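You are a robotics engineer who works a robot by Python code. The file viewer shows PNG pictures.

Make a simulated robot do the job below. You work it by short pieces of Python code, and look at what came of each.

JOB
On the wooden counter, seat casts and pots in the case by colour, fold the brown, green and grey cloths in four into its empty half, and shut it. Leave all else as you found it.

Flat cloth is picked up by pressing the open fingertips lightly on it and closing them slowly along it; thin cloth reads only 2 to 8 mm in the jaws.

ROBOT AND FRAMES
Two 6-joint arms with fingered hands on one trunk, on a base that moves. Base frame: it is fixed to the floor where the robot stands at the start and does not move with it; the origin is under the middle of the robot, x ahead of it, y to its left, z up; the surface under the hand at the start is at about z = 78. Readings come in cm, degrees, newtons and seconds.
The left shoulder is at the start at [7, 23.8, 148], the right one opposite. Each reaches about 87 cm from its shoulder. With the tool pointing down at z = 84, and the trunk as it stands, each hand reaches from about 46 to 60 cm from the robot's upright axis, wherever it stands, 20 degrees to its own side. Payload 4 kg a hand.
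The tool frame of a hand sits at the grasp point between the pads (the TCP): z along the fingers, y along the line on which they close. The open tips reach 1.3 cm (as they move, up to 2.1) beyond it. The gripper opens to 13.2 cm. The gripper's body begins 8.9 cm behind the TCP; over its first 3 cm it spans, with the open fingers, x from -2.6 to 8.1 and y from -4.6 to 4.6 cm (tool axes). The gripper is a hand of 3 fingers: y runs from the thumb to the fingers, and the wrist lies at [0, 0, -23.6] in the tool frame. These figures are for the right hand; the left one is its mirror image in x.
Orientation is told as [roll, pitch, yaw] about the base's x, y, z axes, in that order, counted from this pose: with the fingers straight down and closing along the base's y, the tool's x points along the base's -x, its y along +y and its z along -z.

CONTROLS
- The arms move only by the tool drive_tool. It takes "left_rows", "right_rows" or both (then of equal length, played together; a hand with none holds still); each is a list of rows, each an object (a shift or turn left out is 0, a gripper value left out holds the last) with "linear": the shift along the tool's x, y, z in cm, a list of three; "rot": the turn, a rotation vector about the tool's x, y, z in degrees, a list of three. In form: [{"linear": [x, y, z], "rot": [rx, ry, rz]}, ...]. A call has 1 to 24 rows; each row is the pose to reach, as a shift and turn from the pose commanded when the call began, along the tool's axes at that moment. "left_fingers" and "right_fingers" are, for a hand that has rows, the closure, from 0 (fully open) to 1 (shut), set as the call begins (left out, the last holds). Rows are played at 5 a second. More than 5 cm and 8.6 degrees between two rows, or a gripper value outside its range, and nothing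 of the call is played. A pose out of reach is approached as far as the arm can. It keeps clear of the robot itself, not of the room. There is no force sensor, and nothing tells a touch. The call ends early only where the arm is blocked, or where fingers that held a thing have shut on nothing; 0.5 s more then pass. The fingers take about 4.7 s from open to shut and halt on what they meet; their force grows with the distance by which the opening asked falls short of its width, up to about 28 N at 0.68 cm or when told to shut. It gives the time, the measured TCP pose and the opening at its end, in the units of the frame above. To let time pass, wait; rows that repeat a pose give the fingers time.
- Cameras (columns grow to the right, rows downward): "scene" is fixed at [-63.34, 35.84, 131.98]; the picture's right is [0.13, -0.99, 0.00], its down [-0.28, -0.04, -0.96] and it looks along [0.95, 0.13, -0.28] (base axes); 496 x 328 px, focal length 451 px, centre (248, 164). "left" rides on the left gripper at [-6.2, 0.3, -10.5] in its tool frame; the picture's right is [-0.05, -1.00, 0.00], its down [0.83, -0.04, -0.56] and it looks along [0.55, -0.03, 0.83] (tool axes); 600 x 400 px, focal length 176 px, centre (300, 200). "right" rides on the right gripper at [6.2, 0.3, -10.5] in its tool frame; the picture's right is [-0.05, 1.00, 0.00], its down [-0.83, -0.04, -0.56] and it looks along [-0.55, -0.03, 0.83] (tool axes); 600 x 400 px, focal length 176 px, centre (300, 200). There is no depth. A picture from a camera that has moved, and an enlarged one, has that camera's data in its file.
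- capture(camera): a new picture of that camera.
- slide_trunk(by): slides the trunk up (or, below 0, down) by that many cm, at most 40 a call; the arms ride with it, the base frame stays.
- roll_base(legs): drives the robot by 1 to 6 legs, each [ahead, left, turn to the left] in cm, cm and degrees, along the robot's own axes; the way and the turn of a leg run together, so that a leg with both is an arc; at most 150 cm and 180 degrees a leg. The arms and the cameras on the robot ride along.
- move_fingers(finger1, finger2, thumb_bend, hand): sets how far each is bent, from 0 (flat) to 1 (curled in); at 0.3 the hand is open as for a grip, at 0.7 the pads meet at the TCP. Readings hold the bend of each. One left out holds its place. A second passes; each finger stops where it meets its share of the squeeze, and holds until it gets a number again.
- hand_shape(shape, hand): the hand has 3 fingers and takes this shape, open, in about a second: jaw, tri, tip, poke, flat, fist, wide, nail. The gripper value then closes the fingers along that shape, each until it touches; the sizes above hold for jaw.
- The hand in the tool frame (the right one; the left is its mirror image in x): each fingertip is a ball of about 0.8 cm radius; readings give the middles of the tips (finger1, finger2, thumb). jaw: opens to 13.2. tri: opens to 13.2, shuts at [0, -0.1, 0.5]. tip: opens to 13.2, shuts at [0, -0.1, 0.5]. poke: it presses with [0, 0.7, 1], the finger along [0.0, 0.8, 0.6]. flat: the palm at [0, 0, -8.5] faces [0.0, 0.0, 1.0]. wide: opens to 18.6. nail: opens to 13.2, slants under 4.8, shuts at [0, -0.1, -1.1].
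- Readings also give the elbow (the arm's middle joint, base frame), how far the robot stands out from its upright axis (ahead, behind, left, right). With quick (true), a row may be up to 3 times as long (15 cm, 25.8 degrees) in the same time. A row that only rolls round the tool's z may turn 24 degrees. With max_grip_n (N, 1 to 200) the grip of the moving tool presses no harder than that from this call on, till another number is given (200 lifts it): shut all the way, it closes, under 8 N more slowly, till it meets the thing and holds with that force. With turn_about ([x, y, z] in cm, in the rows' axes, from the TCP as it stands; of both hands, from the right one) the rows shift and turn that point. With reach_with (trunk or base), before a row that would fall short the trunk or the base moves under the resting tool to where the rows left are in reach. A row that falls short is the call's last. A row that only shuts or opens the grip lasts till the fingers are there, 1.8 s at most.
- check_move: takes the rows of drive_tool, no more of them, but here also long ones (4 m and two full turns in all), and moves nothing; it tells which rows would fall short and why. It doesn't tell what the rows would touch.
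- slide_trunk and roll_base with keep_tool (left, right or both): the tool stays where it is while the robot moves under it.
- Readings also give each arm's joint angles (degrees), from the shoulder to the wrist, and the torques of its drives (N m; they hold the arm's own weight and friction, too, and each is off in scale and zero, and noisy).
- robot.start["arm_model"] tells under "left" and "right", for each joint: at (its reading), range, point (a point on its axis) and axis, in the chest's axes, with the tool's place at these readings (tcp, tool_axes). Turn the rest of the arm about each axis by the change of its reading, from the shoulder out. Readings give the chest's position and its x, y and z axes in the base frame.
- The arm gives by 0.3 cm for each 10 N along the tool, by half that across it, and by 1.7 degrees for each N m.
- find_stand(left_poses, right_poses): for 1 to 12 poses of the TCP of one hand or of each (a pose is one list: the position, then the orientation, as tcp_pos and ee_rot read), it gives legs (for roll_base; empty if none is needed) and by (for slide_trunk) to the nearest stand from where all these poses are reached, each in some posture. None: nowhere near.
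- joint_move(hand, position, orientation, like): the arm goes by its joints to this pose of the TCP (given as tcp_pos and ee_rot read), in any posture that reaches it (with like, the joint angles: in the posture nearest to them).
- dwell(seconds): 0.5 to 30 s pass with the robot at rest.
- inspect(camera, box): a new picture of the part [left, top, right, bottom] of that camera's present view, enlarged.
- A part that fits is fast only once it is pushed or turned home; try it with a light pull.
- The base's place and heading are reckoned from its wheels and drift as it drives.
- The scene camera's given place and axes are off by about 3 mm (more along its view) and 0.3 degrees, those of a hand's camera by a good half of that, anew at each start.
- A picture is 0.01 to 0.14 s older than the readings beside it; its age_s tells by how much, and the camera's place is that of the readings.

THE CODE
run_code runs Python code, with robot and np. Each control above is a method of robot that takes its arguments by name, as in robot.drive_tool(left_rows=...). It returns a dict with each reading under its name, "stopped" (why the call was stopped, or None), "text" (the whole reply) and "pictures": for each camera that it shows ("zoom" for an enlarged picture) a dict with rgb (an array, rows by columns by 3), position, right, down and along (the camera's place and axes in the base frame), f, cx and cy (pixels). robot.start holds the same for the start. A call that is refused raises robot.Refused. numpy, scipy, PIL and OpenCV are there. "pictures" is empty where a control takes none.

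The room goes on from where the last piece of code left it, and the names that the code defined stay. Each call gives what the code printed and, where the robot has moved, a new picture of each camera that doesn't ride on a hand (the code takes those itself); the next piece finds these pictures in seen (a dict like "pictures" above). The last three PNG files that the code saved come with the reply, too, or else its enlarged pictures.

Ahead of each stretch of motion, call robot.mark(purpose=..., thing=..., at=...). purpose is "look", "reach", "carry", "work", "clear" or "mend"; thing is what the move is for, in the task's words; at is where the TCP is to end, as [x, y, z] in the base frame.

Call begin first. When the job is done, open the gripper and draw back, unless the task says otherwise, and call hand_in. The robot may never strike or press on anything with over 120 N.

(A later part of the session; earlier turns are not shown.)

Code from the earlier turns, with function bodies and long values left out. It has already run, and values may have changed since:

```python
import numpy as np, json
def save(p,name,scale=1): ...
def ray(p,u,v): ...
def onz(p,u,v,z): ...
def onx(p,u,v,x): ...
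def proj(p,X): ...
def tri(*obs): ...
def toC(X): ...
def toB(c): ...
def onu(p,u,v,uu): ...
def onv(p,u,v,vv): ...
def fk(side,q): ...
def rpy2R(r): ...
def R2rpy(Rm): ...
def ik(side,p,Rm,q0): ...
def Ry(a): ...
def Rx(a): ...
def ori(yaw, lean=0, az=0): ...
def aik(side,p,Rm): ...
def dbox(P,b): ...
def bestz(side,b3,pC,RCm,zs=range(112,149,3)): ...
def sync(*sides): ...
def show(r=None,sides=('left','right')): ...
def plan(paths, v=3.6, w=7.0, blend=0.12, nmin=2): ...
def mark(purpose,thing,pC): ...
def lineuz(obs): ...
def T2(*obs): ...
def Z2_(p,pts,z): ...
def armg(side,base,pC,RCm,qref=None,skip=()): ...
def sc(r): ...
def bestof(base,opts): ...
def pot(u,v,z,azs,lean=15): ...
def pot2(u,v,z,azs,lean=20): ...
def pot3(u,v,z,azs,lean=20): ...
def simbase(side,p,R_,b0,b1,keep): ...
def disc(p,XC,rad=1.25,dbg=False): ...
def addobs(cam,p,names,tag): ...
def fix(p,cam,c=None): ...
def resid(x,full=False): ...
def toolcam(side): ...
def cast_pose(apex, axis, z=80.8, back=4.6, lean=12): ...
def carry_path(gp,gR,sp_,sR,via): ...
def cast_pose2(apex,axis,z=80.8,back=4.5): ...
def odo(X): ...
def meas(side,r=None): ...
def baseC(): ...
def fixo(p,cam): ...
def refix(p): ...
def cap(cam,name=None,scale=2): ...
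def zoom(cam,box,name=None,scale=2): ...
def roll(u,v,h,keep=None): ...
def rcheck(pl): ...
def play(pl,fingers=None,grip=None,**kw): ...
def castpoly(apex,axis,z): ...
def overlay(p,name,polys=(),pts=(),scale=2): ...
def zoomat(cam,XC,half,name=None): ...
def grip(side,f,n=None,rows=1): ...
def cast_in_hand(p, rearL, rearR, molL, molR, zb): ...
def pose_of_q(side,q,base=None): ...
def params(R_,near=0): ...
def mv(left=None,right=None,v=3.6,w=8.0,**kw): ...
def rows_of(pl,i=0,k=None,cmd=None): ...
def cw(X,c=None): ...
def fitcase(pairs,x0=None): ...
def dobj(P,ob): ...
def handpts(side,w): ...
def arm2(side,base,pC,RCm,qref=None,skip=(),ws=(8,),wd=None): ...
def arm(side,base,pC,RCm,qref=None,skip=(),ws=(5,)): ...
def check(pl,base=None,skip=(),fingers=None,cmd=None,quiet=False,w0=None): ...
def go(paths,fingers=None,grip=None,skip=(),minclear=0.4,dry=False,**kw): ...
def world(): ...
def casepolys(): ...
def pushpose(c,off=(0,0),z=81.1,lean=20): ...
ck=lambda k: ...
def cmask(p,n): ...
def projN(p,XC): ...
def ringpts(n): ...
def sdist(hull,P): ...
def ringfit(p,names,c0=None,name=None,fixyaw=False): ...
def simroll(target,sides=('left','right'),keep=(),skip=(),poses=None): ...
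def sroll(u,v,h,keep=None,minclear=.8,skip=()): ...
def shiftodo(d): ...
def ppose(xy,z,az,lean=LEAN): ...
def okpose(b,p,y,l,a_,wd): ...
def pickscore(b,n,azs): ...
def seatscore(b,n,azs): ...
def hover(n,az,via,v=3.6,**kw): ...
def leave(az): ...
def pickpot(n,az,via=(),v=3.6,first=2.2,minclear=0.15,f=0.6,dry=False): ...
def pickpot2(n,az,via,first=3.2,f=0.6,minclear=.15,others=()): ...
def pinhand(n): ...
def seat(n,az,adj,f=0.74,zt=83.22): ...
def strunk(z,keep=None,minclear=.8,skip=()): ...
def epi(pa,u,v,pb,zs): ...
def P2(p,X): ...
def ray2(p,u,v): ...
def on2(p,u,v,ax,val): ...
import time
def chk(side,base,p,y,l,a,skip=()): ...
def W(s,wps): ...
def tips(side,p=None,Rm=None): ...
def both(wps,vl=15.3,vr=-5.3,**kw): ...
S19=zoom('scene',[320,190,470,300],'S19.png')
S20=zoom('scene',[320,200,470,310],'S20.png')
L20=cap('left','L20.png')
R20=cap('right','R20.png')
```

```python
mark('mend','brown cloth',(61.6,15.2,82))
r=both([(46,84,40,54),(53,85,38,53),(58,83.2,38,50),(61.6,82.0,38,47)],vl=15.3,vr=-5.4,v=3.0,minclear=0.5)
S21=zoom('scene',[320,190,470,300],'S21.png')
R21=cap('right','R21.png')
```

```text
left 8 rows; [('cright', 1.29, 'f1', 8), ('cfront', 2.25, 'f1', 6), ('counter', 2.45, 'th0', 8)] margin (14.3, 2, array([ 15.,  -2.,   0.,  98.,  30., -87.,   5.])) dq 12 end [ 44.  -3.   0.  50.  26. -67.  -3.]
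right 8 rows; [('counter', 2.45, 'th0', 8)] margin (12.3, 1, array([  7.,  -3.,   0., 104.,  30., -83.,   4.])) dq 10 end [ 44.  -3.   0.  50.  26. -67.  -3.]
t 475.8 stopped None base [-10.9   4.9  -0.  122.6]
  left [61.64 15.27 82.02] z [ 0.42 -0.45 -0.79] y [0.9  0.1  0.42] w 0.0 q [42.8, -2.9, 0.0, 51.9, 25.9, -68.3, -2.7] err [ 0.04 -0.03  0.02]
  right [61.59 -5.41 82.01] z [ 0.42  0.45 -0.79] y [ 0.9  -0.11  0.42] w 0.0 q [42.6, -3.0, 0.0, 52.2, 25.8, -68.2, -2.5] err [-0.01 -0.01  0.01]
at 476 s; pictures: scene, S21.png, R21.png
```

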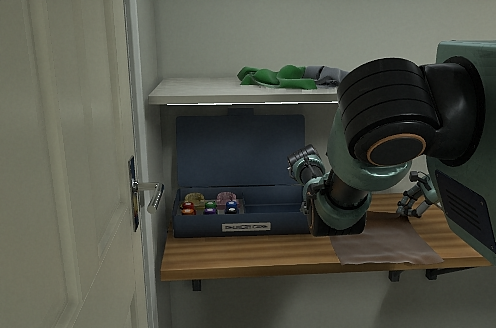

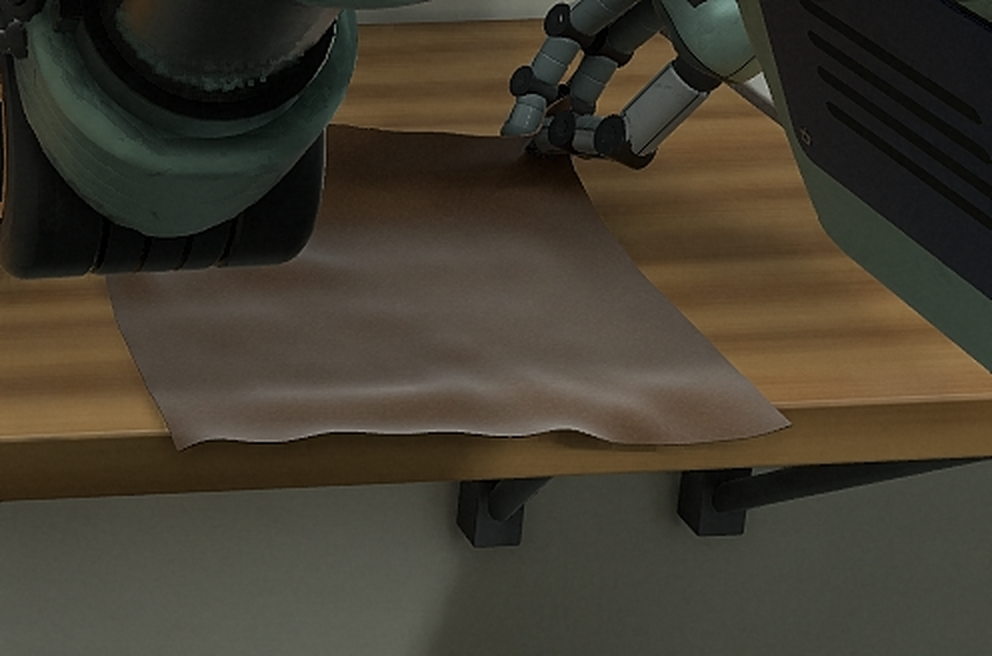

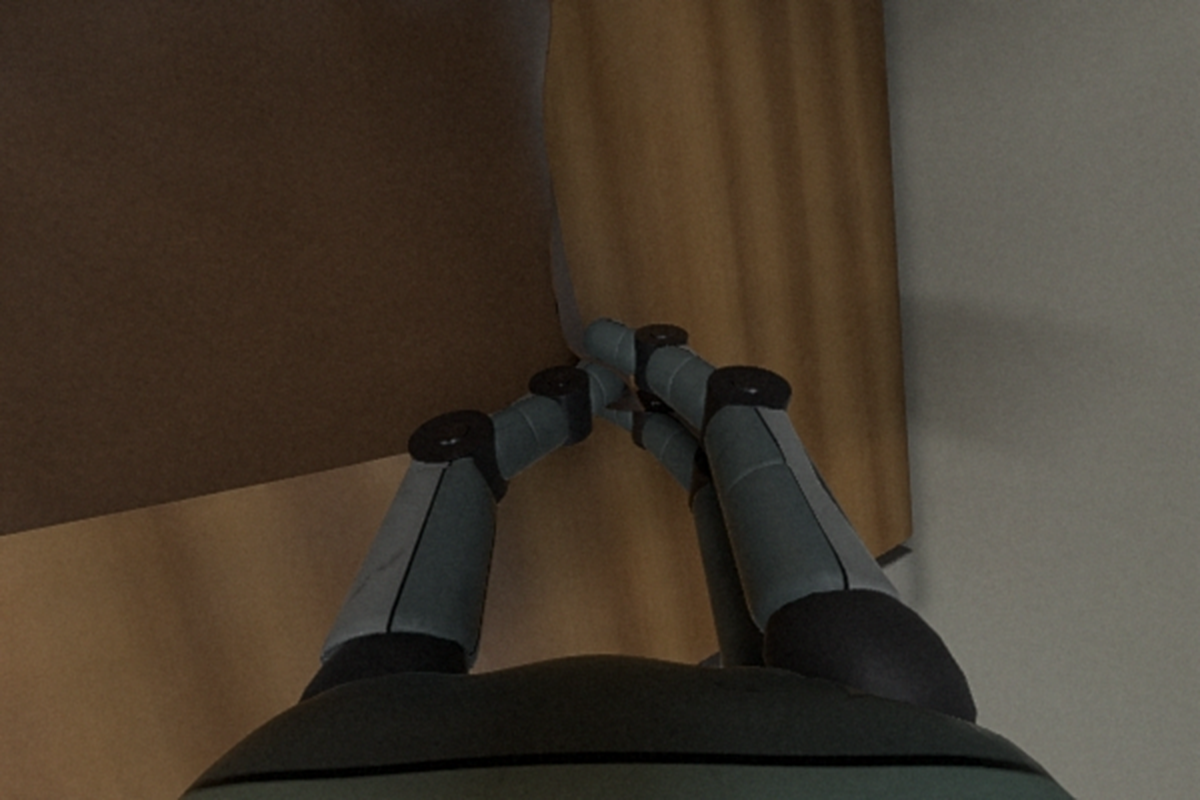

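```python
for a,b_ in [(180,450),(790,425),(480,436),(660,447)]:
    print([on2(S21,a,b_,2,z).round(2) for z in (78.3,78.0,77.6)])
Sq=zoom('scene',[335,245,385,280],'Sq.png')
```

```text
[array([39.55, 18.97, 78.3 ]), array([40.07, 18.81, 78.  ]), array([40.77, 18.59, 77.6 ])]
[array([39.4 , -6.18, 78.3 ]), array([39.92, -6.49, 78.  ]), array([40.62, -6.9 , 77.6 ])]
[array([39.61,  6.65, 78.3 ]), array([40.13,  6.42, 78.  ]), array([40.83,  6.1 , 77.6 ])]
[array([38.13, -0.14, 78.3 ]), array([38.64, -0.42, 78.  ]), array([39.33, -0.78, 77.6 ])]
at 476 s; pictures: Sq.png
```

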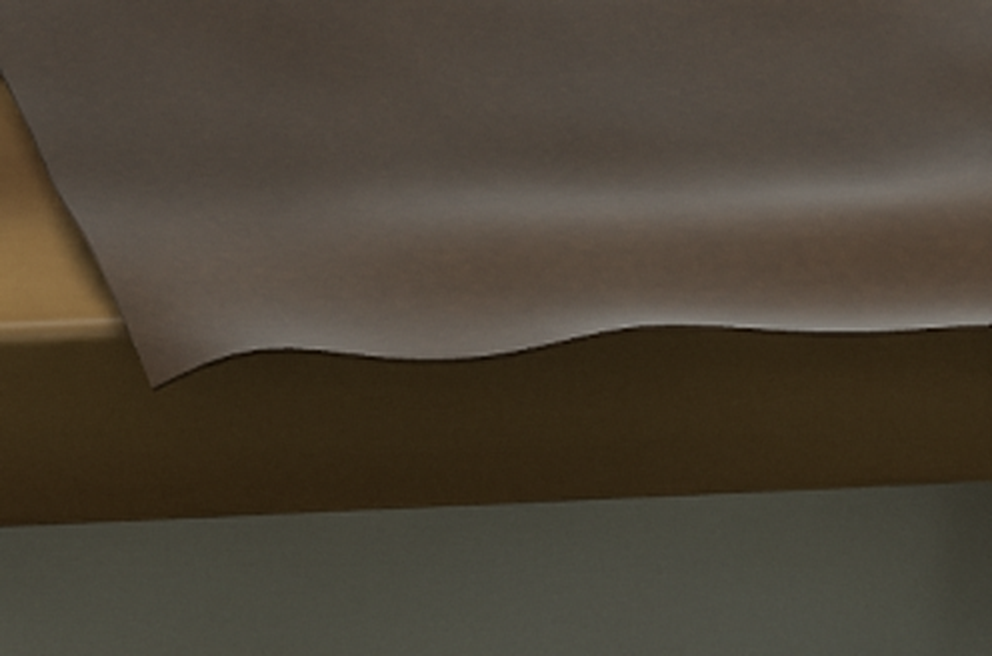

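```python
mark('work','brown cloth',(42.5,15.8,81.6))
r=both([(59.0,81.7,38,49),(55,85.5,38,53),(48.5,85.6,38,55),(45,83.4,40,54),(42.8,81.7,44,52)],vl=15.9,vr=-5.2,v=2.6,minclear=0.5)
S22=zoom('scene',[320,200,470,310],'S22.png')
L22=zoom('left',[200,0,420,260],'L22.png');R22=zoom('right',[180,0,400,260],'R22.png')
```

```text
left 10 rows; [('cright', 0.89, 'f1', 2), ('cfront', 1.68, 'f1', 3), ('counter', 2.18, 'th0', 10)] margin (16.2, 8, array([ 14.,  -1.,   0.,  99.,  31., -88.,   6.])) dq 8 end [  5.   1.   0. 104.  34. -80.   3.]
right 10 rows; [('counter', 2.18, 'th0', 10)] margin (11.5, 8, array([ 14.,  -3.,   0.,  99.,  28., -88.,   5.])) dq 8 end [  5.  -2.   0. 104.  32. -81.   3.]
t 478.5 stopped None base [-11.    4.9  -0.  122.7]
  left [42.85 15.93 81.74] z [ 0.43 -0.55 -0.72] y [0.89 0.13 0.43] w 0.0 q [5.5, 0.5, 0.0, 104.1, 34.3, -80.6, 3.0] err [0.05 0.03 0.04]
  right [42.79 -5.21 81.76] z [ 0.43  0.55 -0.72] y [ 0.89 -0.14  0.43] w 0.0 q [5.4, -1.5, 0.0, 104.2, 32.4, -80.8, 2.7] err [-0.01 -0.01  0.06]
at 479 s; pictures: scene, S22.png, L22.png, R22.png
```

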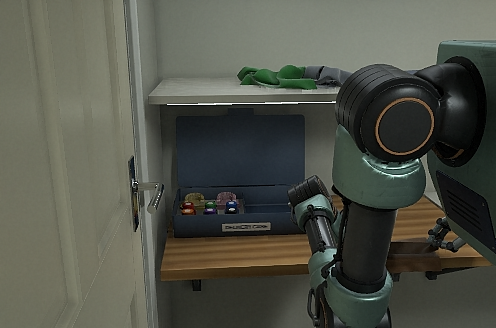

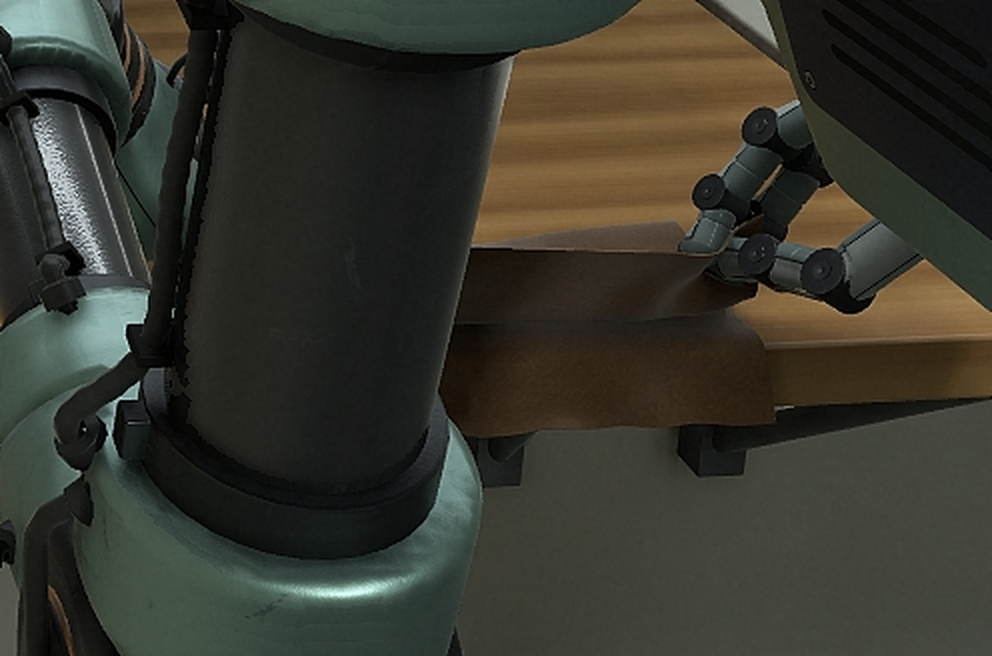

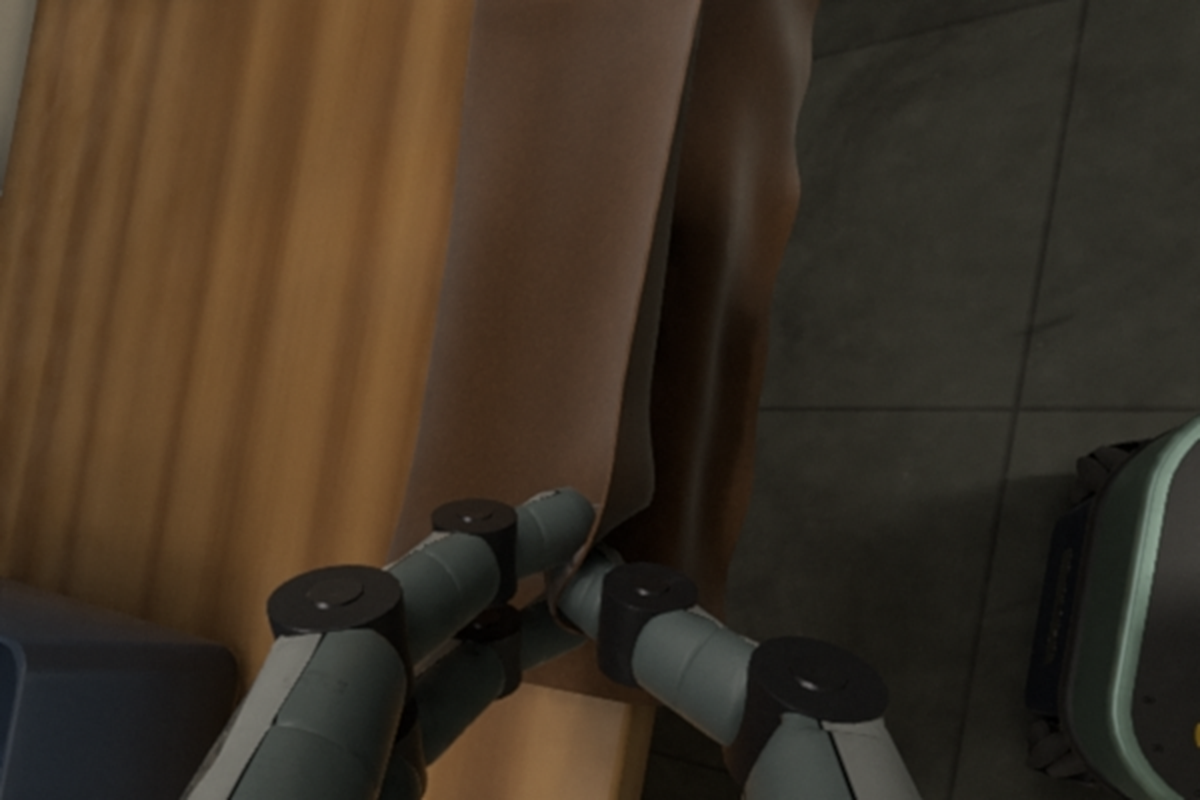

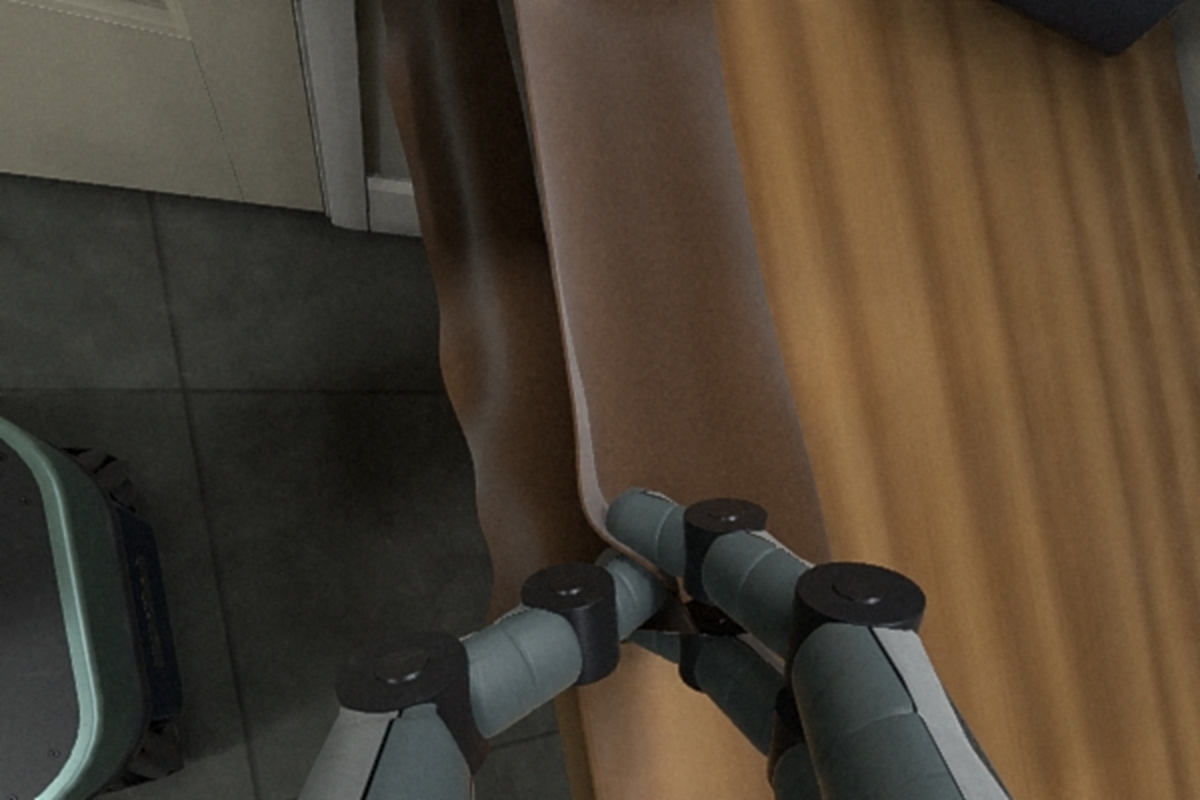

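```python
print('crease L',[on2(L22,a,b_,2,78.7).round(2) for a,b_ in [(390,555),(435,300),(475,5)]])
print('crease R',[on2(R22,a,b_,2,78.7).round(2) for a,b_ in [(830,550),(770,300),(715,5)]])
print('edge L',[on2(L22,a,b_,2,78).round(2) for a,b_ in [(632,705),(620,795)]],'side',on2(L22,525,684,2,78.2).round(2))
print('edge R',[on2(R22,a,b_,2,78).round(2) for a,b_ in [(580,700),(597,795)]])
print('low edge L',[(on2(L22,a,b_,2,75.5).round(2)) for a,b_ in [(727,610),(755,430),(815,10)]])
print('low edge R',[(on2(R22,a,b_,2,75.5).round(2)) for a,b_ in [(490,610),(440,340),(385,10)]])
print([on2(S22,775,422,0,u).round(2) for u in (39.5,40,40.5)],[on2(S22,482,436,0,u).round(2) for u in (39.5,40,40.5)])
print('top edge L',T2((L22,600,510),(L22,600,510))[0] if False else '', tips('left'),tips('right'))
```

```text
crease L [array([50.87, 15.74, 78.7 ]), array([50.9 ,  7.13, 78.7 ]), array([51.46, -3.03, 78.7 ])]
crease R [array([51.92, -4.77, 78.7 ]), array([51.29,  3.91, 78.7 ]), array([51.23, 14.09, 78.7 ])]
edge L [array([42.05, 18.82, 78.  ]), array([41.93, 21.32, 78.  ])] side [45.34 18.92 78.2 ]
edge R [array([42.42, -7.87, 78.  ]), array([ 42.41, -10.6 ,  78.  ])]
low edge L [array([40.33, 15.66, 75.5 ]), array([40.44, 10.05, 75.5 ]), array([40.87, -3.26, 75.5 ])]
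low edge R [array([40.83, -4.81, 75.5 ]), array([40.79,  3.8 , 75.5 ]), array([40.92, 14.4 , 75.5 ])]
[array([39.5 , -5.93, 75.68]), array([40.  , -6.22, 75.38]), array([40.5 , -6.51, 75.08])] [array([39.5 ,  6.37, 75.65]), array([40.  ,  6.15, 75.35]), array([40.5 ,  5.92, 75.05])]
top edge L  [[43.23 14.62 82.12]
 [43.32 16.63 80.75]
 [42.76 15.68 81.34]] [[43.   -3.94 82.04]
 [43.29 -5.89 80.72]
 [42.89 -5.08 81.6 ]]
at 479 s; pictures: none, as the robot has not moved
```

```python
mark('work','brown cloth',(41.1,16.2,80.2))
r=both([(41.2,80.25,54,48)],vl=16.2,vr=-5.0,v=1.5,minclear=0.2)
mark('clear','brown cloth',(37,20.5,83.5))
r=grip(['left','right'],1-1.6/13.2)
r=mv(left=[((39.3,18.3,81.2),-90,56,-48),((36.3,21.5,83.5),-80,58,-48)],right=[((39.3,-7.1,81.2),-90,56,48),((36.3,-10.3,83.5),-90,58,48)],v=2.5,minclear=0.2)
time.sleep(1.5)
S23=zoom('scene',[320,200,470,310],'S23.png')
L23=cap('left','L23.png');R23=cap('right','R23.png')
```

```text
left 3 rows; [('counter', 0.89, 'f0', 3)] margin (20.1, 1, array([  4.,   1.,   0., 104.,  36., -78.,   2.])) dq 8 end [ -3.   4.   0. 105.  45. -65.  -4.]
right 3 rows; [('counter', 0.89, 'f0', 3)] margin (14.7, 1, array([  4.,  -1.,   0., 104.,  33., -78.,   2.])) dq 8 end [ -3.   0.   0. 105.  42. -66.  -5.]
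t 479.9 stopped None base [-11.    4.9  -0.  122.7]
  left [41.27 16.22 80.21] z [ 0.54 -0.6  -0.59] y [0.81 0.21 0.54] w 0.0 q [-3.5, 3.7, 0.0, 105.5, 44.2, -65.2, -3.8] err [ 0.07  0.02 -0.04]
  right [41.21 -4.97 80.3 ] z [ 0.54  0.6  -0.59] y [ 0.82 -0.2   0.54] w 0.0 q [-3.5, 0.6, 0.0, 105.8, 41.5, -66.0, -4.6] err [0.01 0.03 0.05]
t 481.2 left w 1.77 tips [[-1.18, 1.67, 0.46], [1.16, 1.58, 0.53], [-0.02, -1.67, 0.4]] pos [41.25 16.21 80.21]
t 481.2 right w 1.77 tips [[1.26, 1.71, 0.48], [-1.22, 1.68, 0.52], [-0.02, -1.75, 0.39]] pos [41.18 -4.97 80.3 ]
left 5 rows; [('counter', 1.47, 'th0', 1)] margin (28.1, 1, array([ -4.,   5.,   0., 106.,  46., -65.,  -4.])) dq 6 end [-14.  22.   0. 116.  61. -56.  10.]
right 5 rows; [('counter', 1.47, 'th0', 1)] margin (20.6, 1, array([ -4.,   1.,   0., 106.,  43., -65.,  -5.])) dq 6 end [-13.  17.   0. 116.  57. -58.   0.]
t 482.8 stopped None base [-11.1   4.9  -0.  122.6]
  left [36.36 21.48 83.51] z [ 0.57 -0.63 -0.53] y [0.82 0.36 0.45] w 1.75 q [-13.9, 21.7, 0.0, 116.3, 60.6, -56.0, 10.6] err [ 0.06 -0.02  0.01]
  right [ 36.28 -10.28  83.55] z [ 0.56  0.63 -0.53] y [ 0.79 -0.23  0.56] w 1.73 q [-13.5, 18.0, 0.0, 116.8, 57.7, -58.4, 0.7] err [-0.02  0.02  0.05]
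at 483 s; pictures: scene, S23.png, L23.png, R23.png
```

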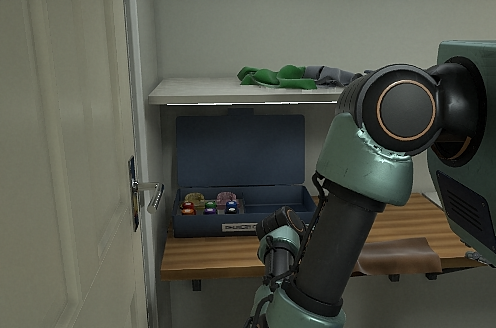

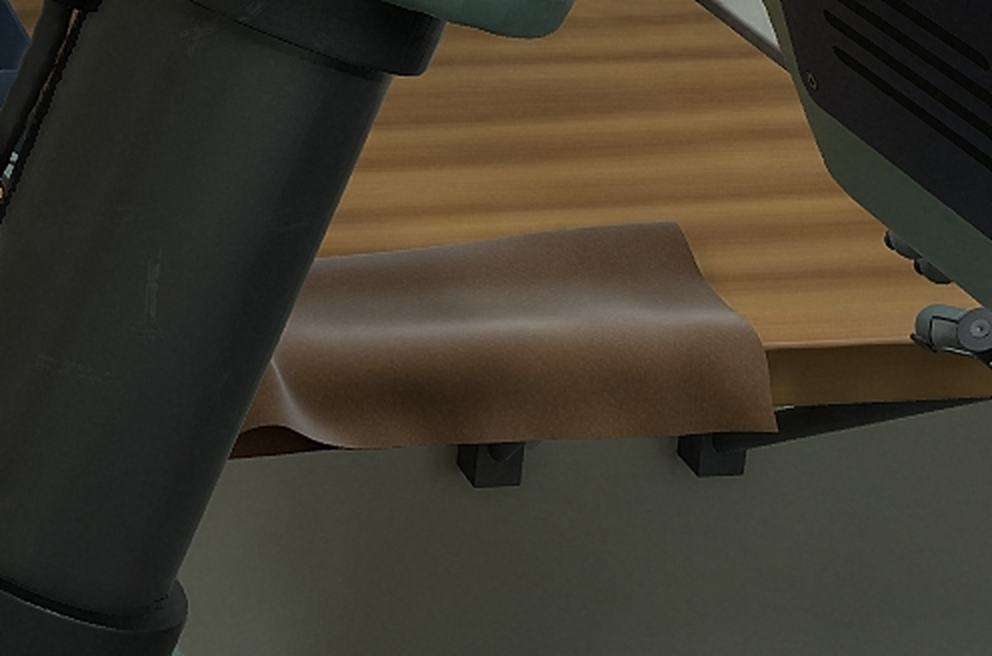

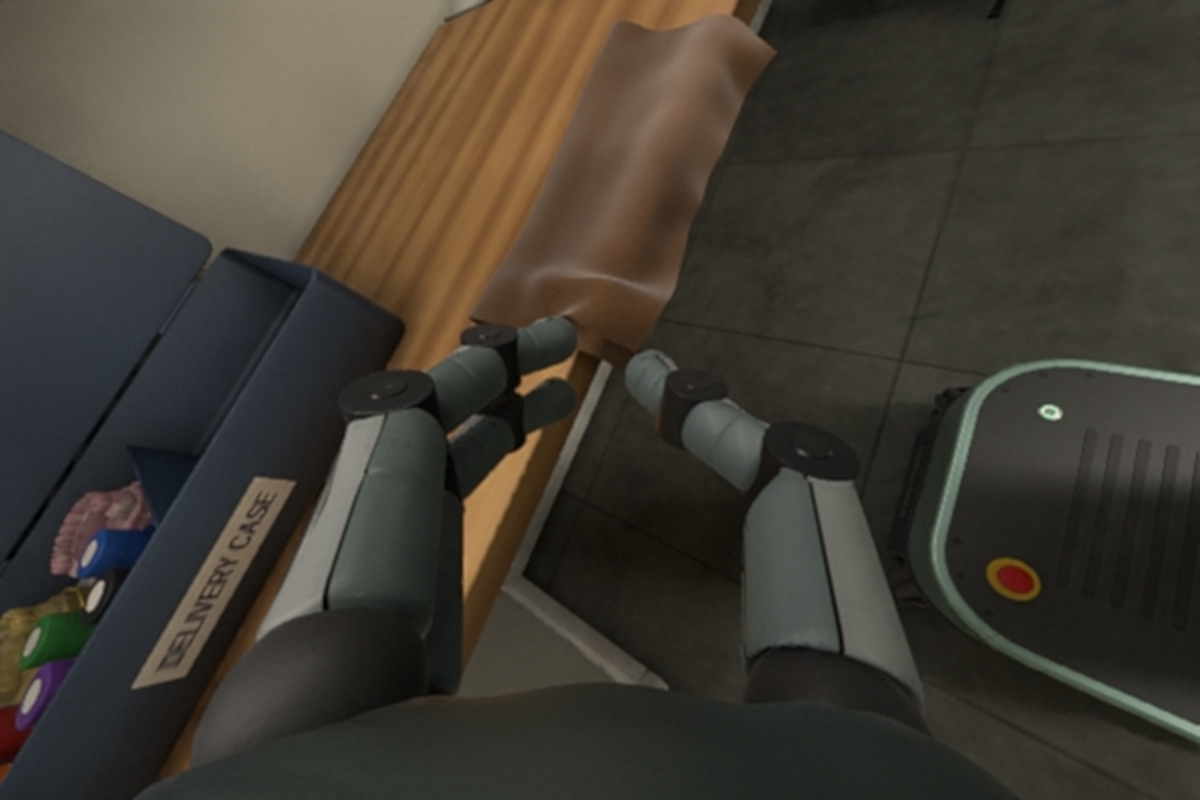

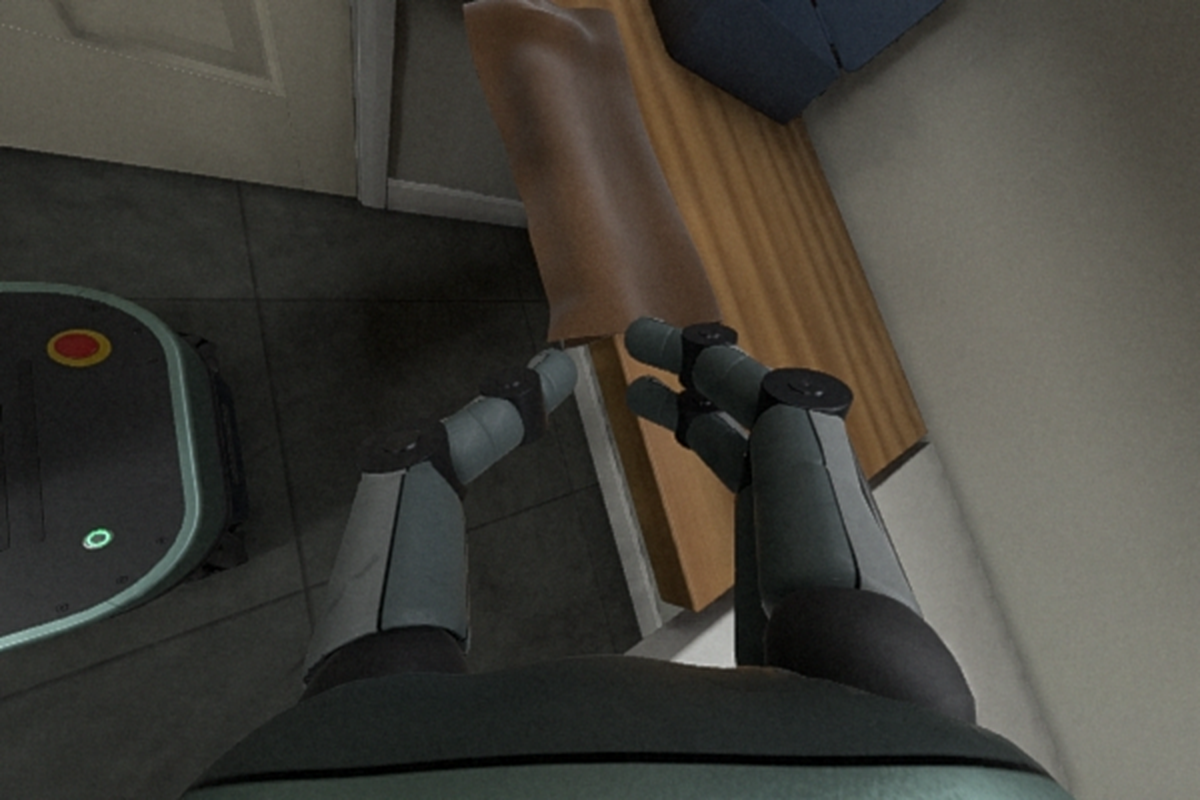

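```python
L24=zoom('left',[225,115,355,200],'L24.png')
R24=zoom('right',[215,0,335,80],'R24.png')
```

```text
at 483 s; pictures: L24.png, R24.png
```

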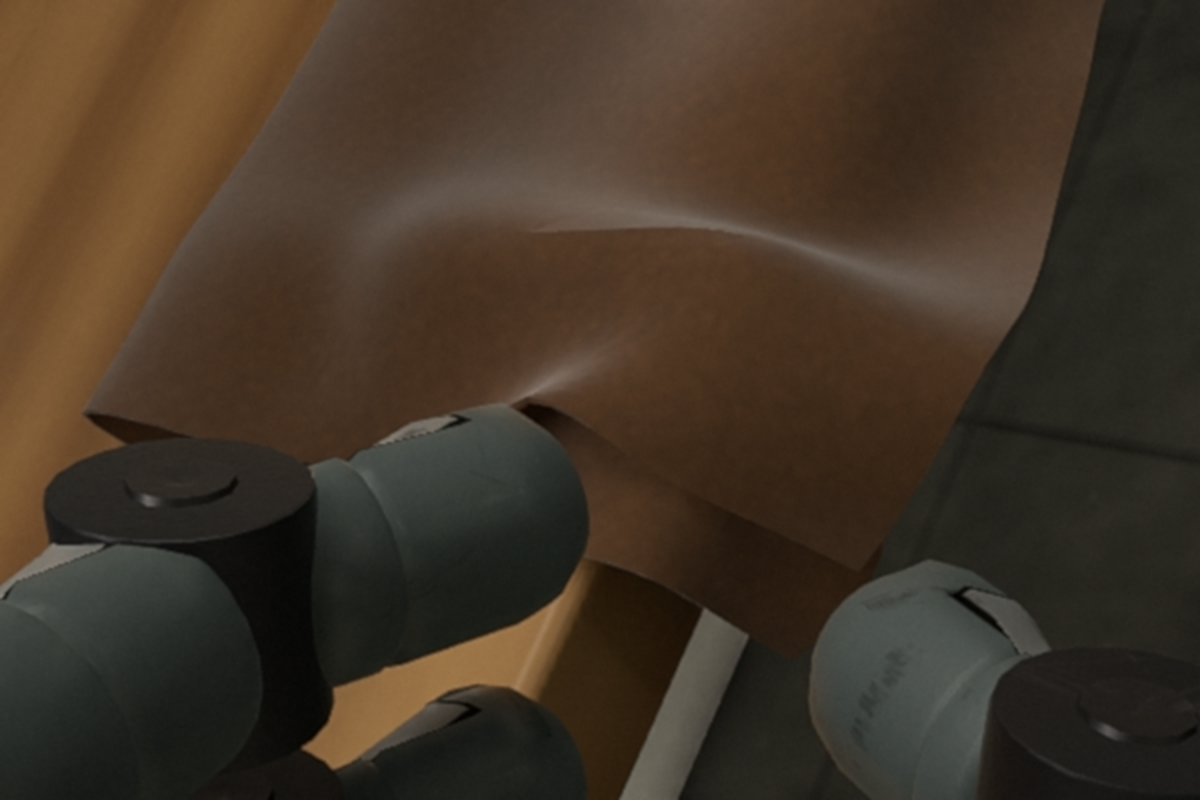

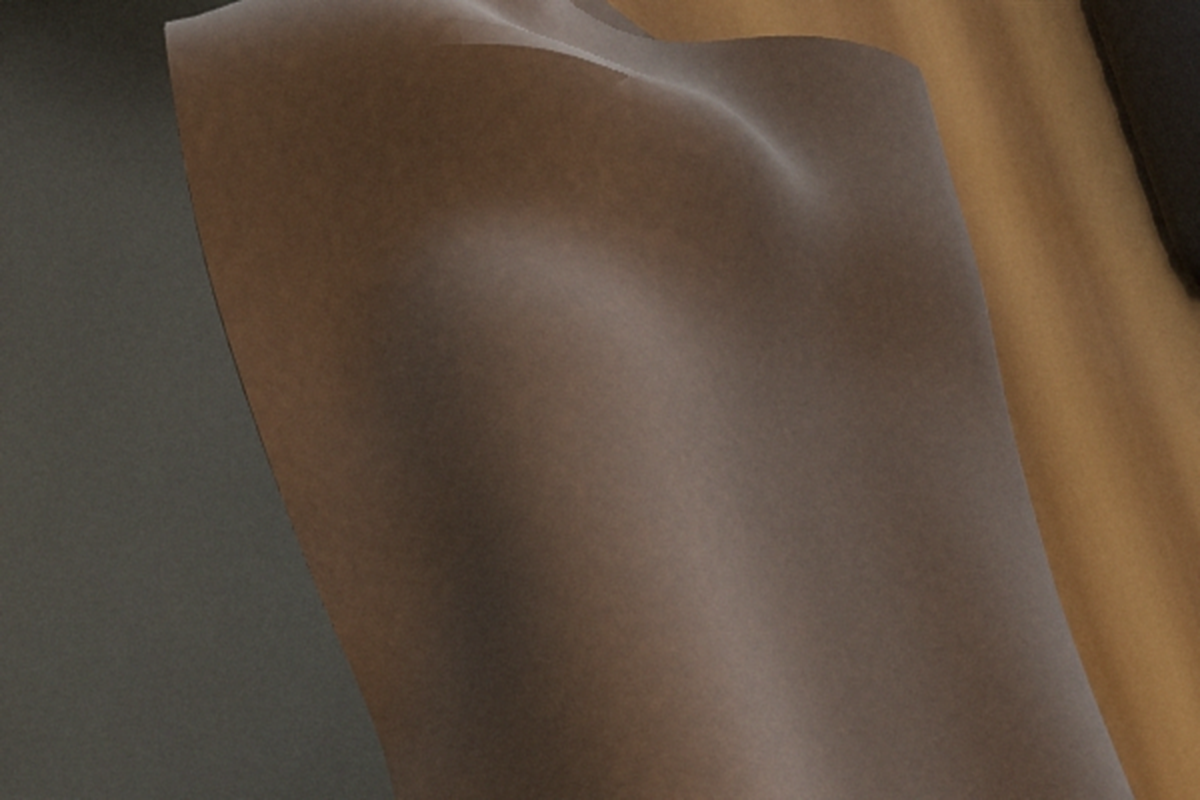

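```python
print('bottom',[on2(L24,790,660,0,u).round(2) for u in (39.5,40,40.5)])
print('top',[on2(L24,858,572,0,u).round(2) for u in (39,39.5,40)])
print('edge',on2(L24,585,563,2,78).round(2),on2(L24,522,690,2,78).round(2),'crease',on2(L24,87,412,2,78.8).round(2))
b=baseC()
for p,y,l,a in [((36,19,77.4),70,90,-20),((40.3,16.8,77.2),70,90,-20),((40.3,16.8,77.2),65,85,-25),((39.65,16.85,78.6),50,90,-40),((39.65,16.85,78.6),50,80,-40),((36,20,80),0,75,-40),((38,15,90),-20,60,-60),((38,13,95),-90,45,-75)]:
    print(p,y,l,a,chk('left',b,p,y,l,a))
```

```text
bottom [array([39.5 , 19.15, 76.88]), array([40.  , 18.89, 75.98]), array([40.5 , 18.63, 75.09])]
top [array([39.  , 17.95, 77.1 ]), array([39.5 , 17.61, 76.17]), array([40.  , 17.27, 75.24])]
edge [42.04 18.98 78.  ] [42.11 20.73 78.  ] crease [50.79 18.89 78.8 ]
(36, 19, 77.4) 70 90 -20 (array([-23.,  -2.,   0.,  91., 134., -30.,  40.]), 12.8, 4.01, ('counter', 'f0'))
(40.3, 16.8, 77.2) 70 90 -20 (array([-16.,  -6.,   0.,  85., 130., -28.,  41.]), 6.5, 0.42, ('counter', 'f0'))
(40.3, 16.8, 77.2) 65 85 -25 (array([-16.,  -3.,   0.,  90., 110., -27.,  62.]), 11.9, 0.53, ('counter', 'f0'))
(39.65, 16.85, 78.6) 50 90 -40 (array([-12.,   5.,   0.,  84., 115., -44.,  64.]), 28.2, -0.0, ('counter', 'f0'))
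(39.65, 16.85, 78.6) 50 80 -40 (array([-13.,   6.,   0.,  94.,  92., -39.,  87.]), 28.8, 0.45, ('counter', 'f0'))
(36, 20, 80) 0 75 -40 (array([-21.,  13.,   0., 105.,  86., -37.,  50.]), 36.3, 2.6, ('counter', 'f0'))
(38, 15, 90) -20 60 -60 (array([ -1.,  12.,   0., 117.,  60., -75.,  80.]), 27.4, 8.65, ('counter', 'f0'))
(38, 13, 95) -90 45 -75 (array([  17.,    2.,    0.,  114.,   48., -109.,   25.]), 6.1, 10.64, ('shelf', 'wrist'))
at 483 s; pictures: none, as the robot has not moved
```

```python
mark('reach','brown cloth',(39.65,16.85,78.6))
r=mv(left=[((35.0,21,81.5),-20,68,-42),((35.2,19.2,78.2),40,82,-28),((36.4,18.2,77.2),68,90,-22)],v=3,w=8.3,fingers={'left':1-4.6/13.2})
L25=cap('left','L25.png');L25z=zoom('left',[230,110,380,240],'L25z.png')
```

```text
left 18 rows; [] margin (12.8, 18, array([-22.,  -2.,   0.,  90., 131., -31.,  42.])) dq 10 end [-22.  -2.   0.  90. 131. -31.  42.]
t 486.9 stopped None base [-11.1   4.9  -0.  122.7]
  left [36.46 18.19 77.24] z [ 0.93 -0.37  0.  ] y [ 0. -0. -1.] w 4.6 q [-22.3, -2.7, 0.0, 90.0, 131.1, -31.0, 41.9] err [ 0.06 -0.01  0.04]
at 487 s; pictures: scene, L25.png, L25z.png
```

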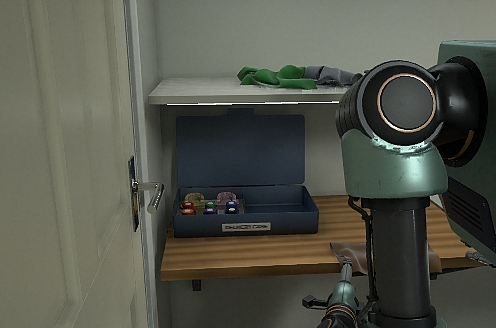

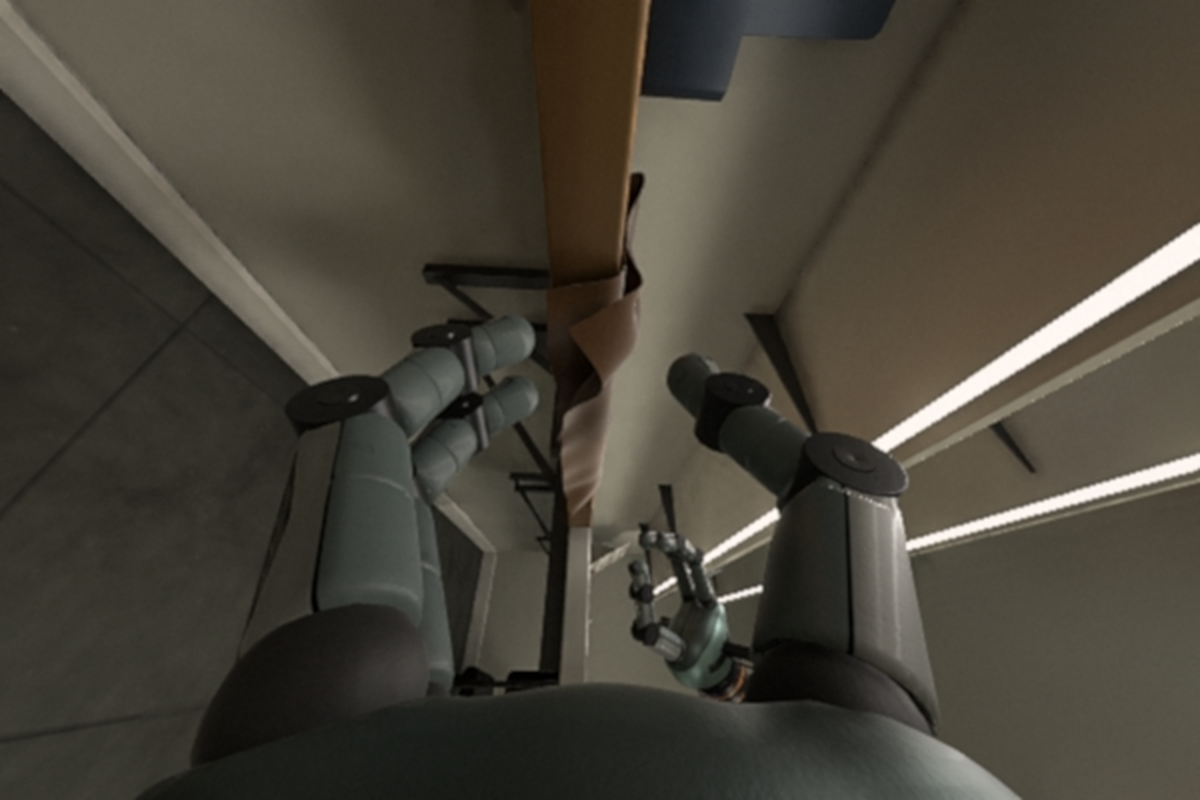

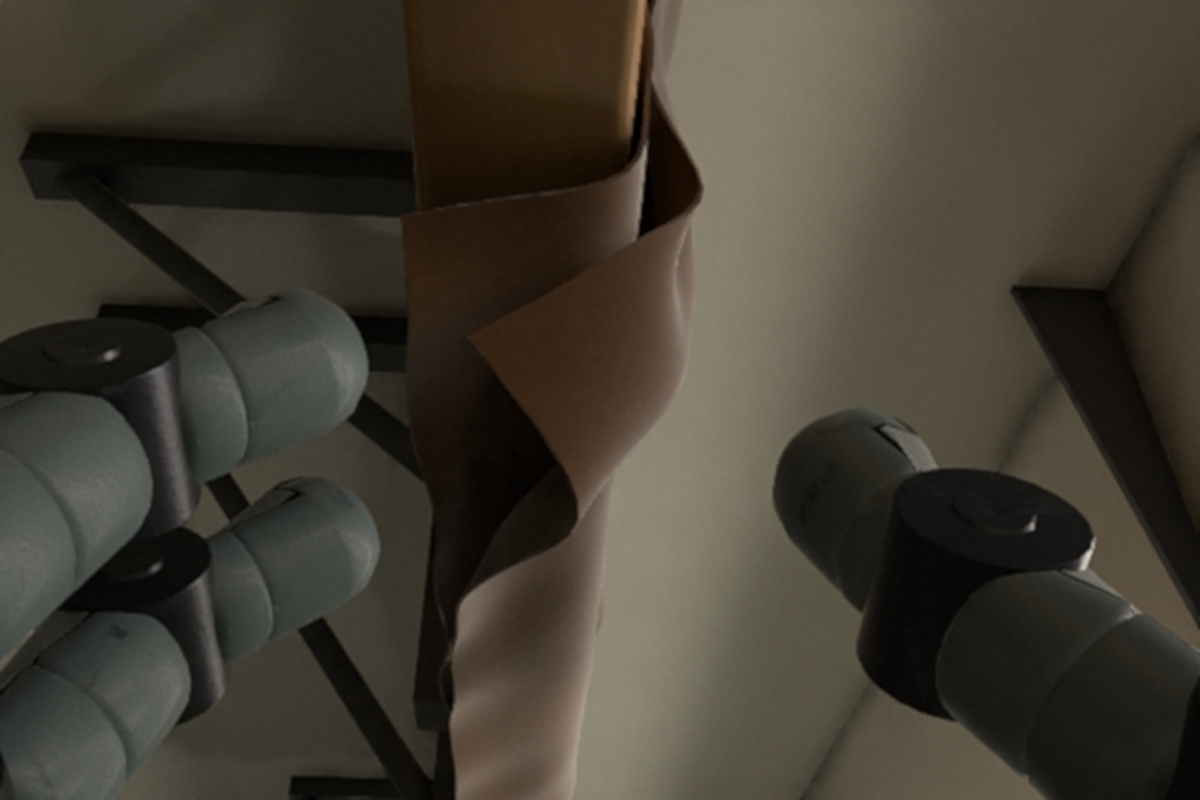

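```python
print('bottom',T2((L24,790,660),(L25z,402,215)))
print('top',T2((L24,858,572),(L25z,470,338)))
print('top ridge',T2((L24,530,402),(L25z,702,190)))
print('top edge2',T2((L24,1025,310),(L25z,577,520)))
print('underside',on2(L25z,412,100,0,42.05),on2(L25z,640,50,0,42.05))
print(tips('left'))
```

```text
bottom (array([40.68, 18.57, 74.82]), [0.03, 0.03])
top (array([39.71, 17.44, 75.74]), [0.02, 0.02])
top ridge (array([43.01, 17.5 , 79.04]), [0.01, 0.01])
top edge2 (array([38.47, 14.57, 77.32]), [0.32, 0.32])
underside [42.05 19.36 74.87] [42.05 20.23 77.79]
[[37.38 19.11 74.15]
 [36.49 16.94 74.15]
 [36.79 18.09 80.41]]
at 487 s; pictures: none, as the robot has not moved
```

```python
b=baseC()
for y,l,a in [(75,90,-15),(80,90,-10),(85,90,-5),(90,90,-15),(60,90,-15),(92,90,-12)]:
    p=np.array([40.5,16.8,76.9]);print((y,l,a),tips('left',p,ori(y,l,a)).tolist(),chk('left',b,p,y,l,a))
    mv(left=[(p,y,l,a)],dry=True,minclear=-5)
```

```text
(75, 90, -15) [[41.29, 17.83, 73.81], [40.67, 15.56, 73.81], [40.85, 16.74, 80.07]] (array([-17.,  -8.,   0.,  84., 138., -26.,  31.]), 0.8, 0.68, ('counter', 'f0'))
left 3 rows; [('counter', 0.49, 'f0', 3)] margin (0.8, 3, array([-17.,  -8.,   0.,  84., 138., -26.,  31.])) dq 6 end [-17.  -8.   0.  84. 138. -26.  31.]
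(80, 90, -10) [[41.2, 17.89, 73.81], [40.77, 15.58, 73.81], [40.85, 16.77, 80.07]] (array([-17., -11.,   0.,  84., 147., -24.,  20.]), -5.3, 0.7, ('counter', 'f0'))
left 3 rows; [('counter', 0.51, 'f0', 3)] margin (-5.3, 3, array([-17., -11.,   0.,  84., 147., -24.,  20.])) dq 12 end [-17. -11.   0.  84. 147. -24.  20.]
NOT RUN: left hand would fall short: row 3 (row 3: the arm would meet the robot's body; short by 1.1 cm and 3.0 degrees; the last pose is in reach with the trunk moved by 5.0 cm; with reach_with the robot looks for a place from which the rows are in reach)
(85, 90, -5) [[41.1, 17.95, 73.81], [40.88, 15.61, 73.81], [40.85, 16.8, 80.07]] (array([-17., -14.,   0.,  84., 157., -24.,   7.]), -11.3, 0.73, ('counter', 'f0'))
left 4 rows; [('counter', 0.55, 'f0', 4)] margin (-11.3, 4, array([-17., -14.,   0.,  84., 157., -24.,   7.])) dq 16 end [-17. -14.   0.  84. 157. -24.   7.]
NOT RUN: left hand would fall short: row 3, 4 (row 3: the arm would meet the robot's body; short by 1.4 cm and 5.0 degrees; no clear posture reaches the last pose from here; it does with the base -7.1 cm ahead and -7.1 to the left; it does with the tool turned by [1.0, -11.0, -11.0] degrees about the base axes; with reach_with the robot looks for a place from which the rows are in reach)
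(90, 90, -15) [[41.08, 17.02, 73.6], [40.47, 14.83, 74.21], [41.06, 17.53, 79.95]] (array([-17.,  -8.,   0.,  84., 138., -26.,  46.]), 0.8, 0.73, ('counter', 'f0'))
left 4 rows; [('counter', 0.6, 'f0', 4)] margin (0.8, 4, array([-17.,  -8.,   0.,  84., 138., -26.,  46.])) dq 4 end [-17.  -8.   0.  84. 138. -26.  46.]
(60, 90, -15) [[41.49, 18.56, 74.23], [40.88, 16.38, 73.62], [40.63, 15.94, 79.97]] (array([-17.,  -8.,   0.,  84., 138., -26.,  16.]), 0.8, 0.23, ('counter', 'f0'))
left 4 rows; [('counter', 0.04, 'f0', 4)] margin (0.8, 4, array([-17.,  -8.,   0.,  84., 138., -26.,  16.])) dq 10 end [-17.  -8.   0.  84. 138. -26.  16.]
(92, 90, -12) [[41.08, 17.1, 73.61], [40.58, 14.88, 74.18], [41.01, 17.51, 79.97]] (array([-17., -10.,   0.,  84., 143., -25.,  38.]), -2.8, 0.67, ('counter', 'f0'))
left 4 rows; [('counter', 0.53, 'f0', 4)] margin (-2.8, 4, array([-17., -10.,   0.,  84., 143., -25.,  38.])) dq 6 end [-17. -10.   0.  84. 143. -25.  38.]
NOT RUN: left hand would fall short: row 4 (row 4: the arm would meet the robot's body; short by 0.5 cm and 2.0 degrees; the last pose is in reach with the trunk moved by 5.0 cm; with reach_with the robot looks for a place from which the rows are in reach)
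at 487 s; pictures: scene
```

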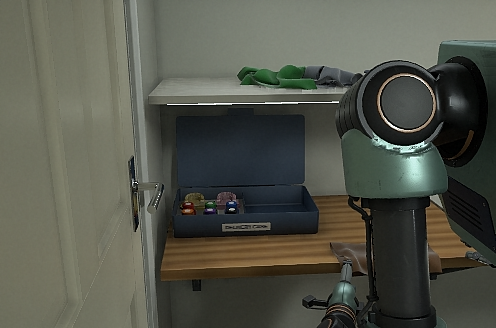

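```python
r=mv(left=[((38.2,17.2,76.75),64,90,-18),((40.45,16.4,76.75),62,90,-15.5),((40.15,16.45,77.6),62,90,-15.5),((40.1,16.45,79.6),66,90,-18)],v=1.3,minclear=-0.3)
print(tips('left'))
L26=zoom('left',[230,110,380,240],'L26.png')
S26=zoom('scene',[315,230,390,280],'S26.png')
```

```text
left 7 rows; [('counter', -0.34, 'f0', 5)] margin (0.1, 5, array([-18.,  -9.,   0.,  87., 133., -25.,  24.])) dq 10 end [-19.  -8.   0.  92. 124. -25.  39.]
NOT RUN: clearance
[[37.38 19.11 74.15]
 [36.49 16.94 74.15]
 [36.79 18.09 80.41]]
at 487 s; pictures: scene, L26.png, S26.png
```

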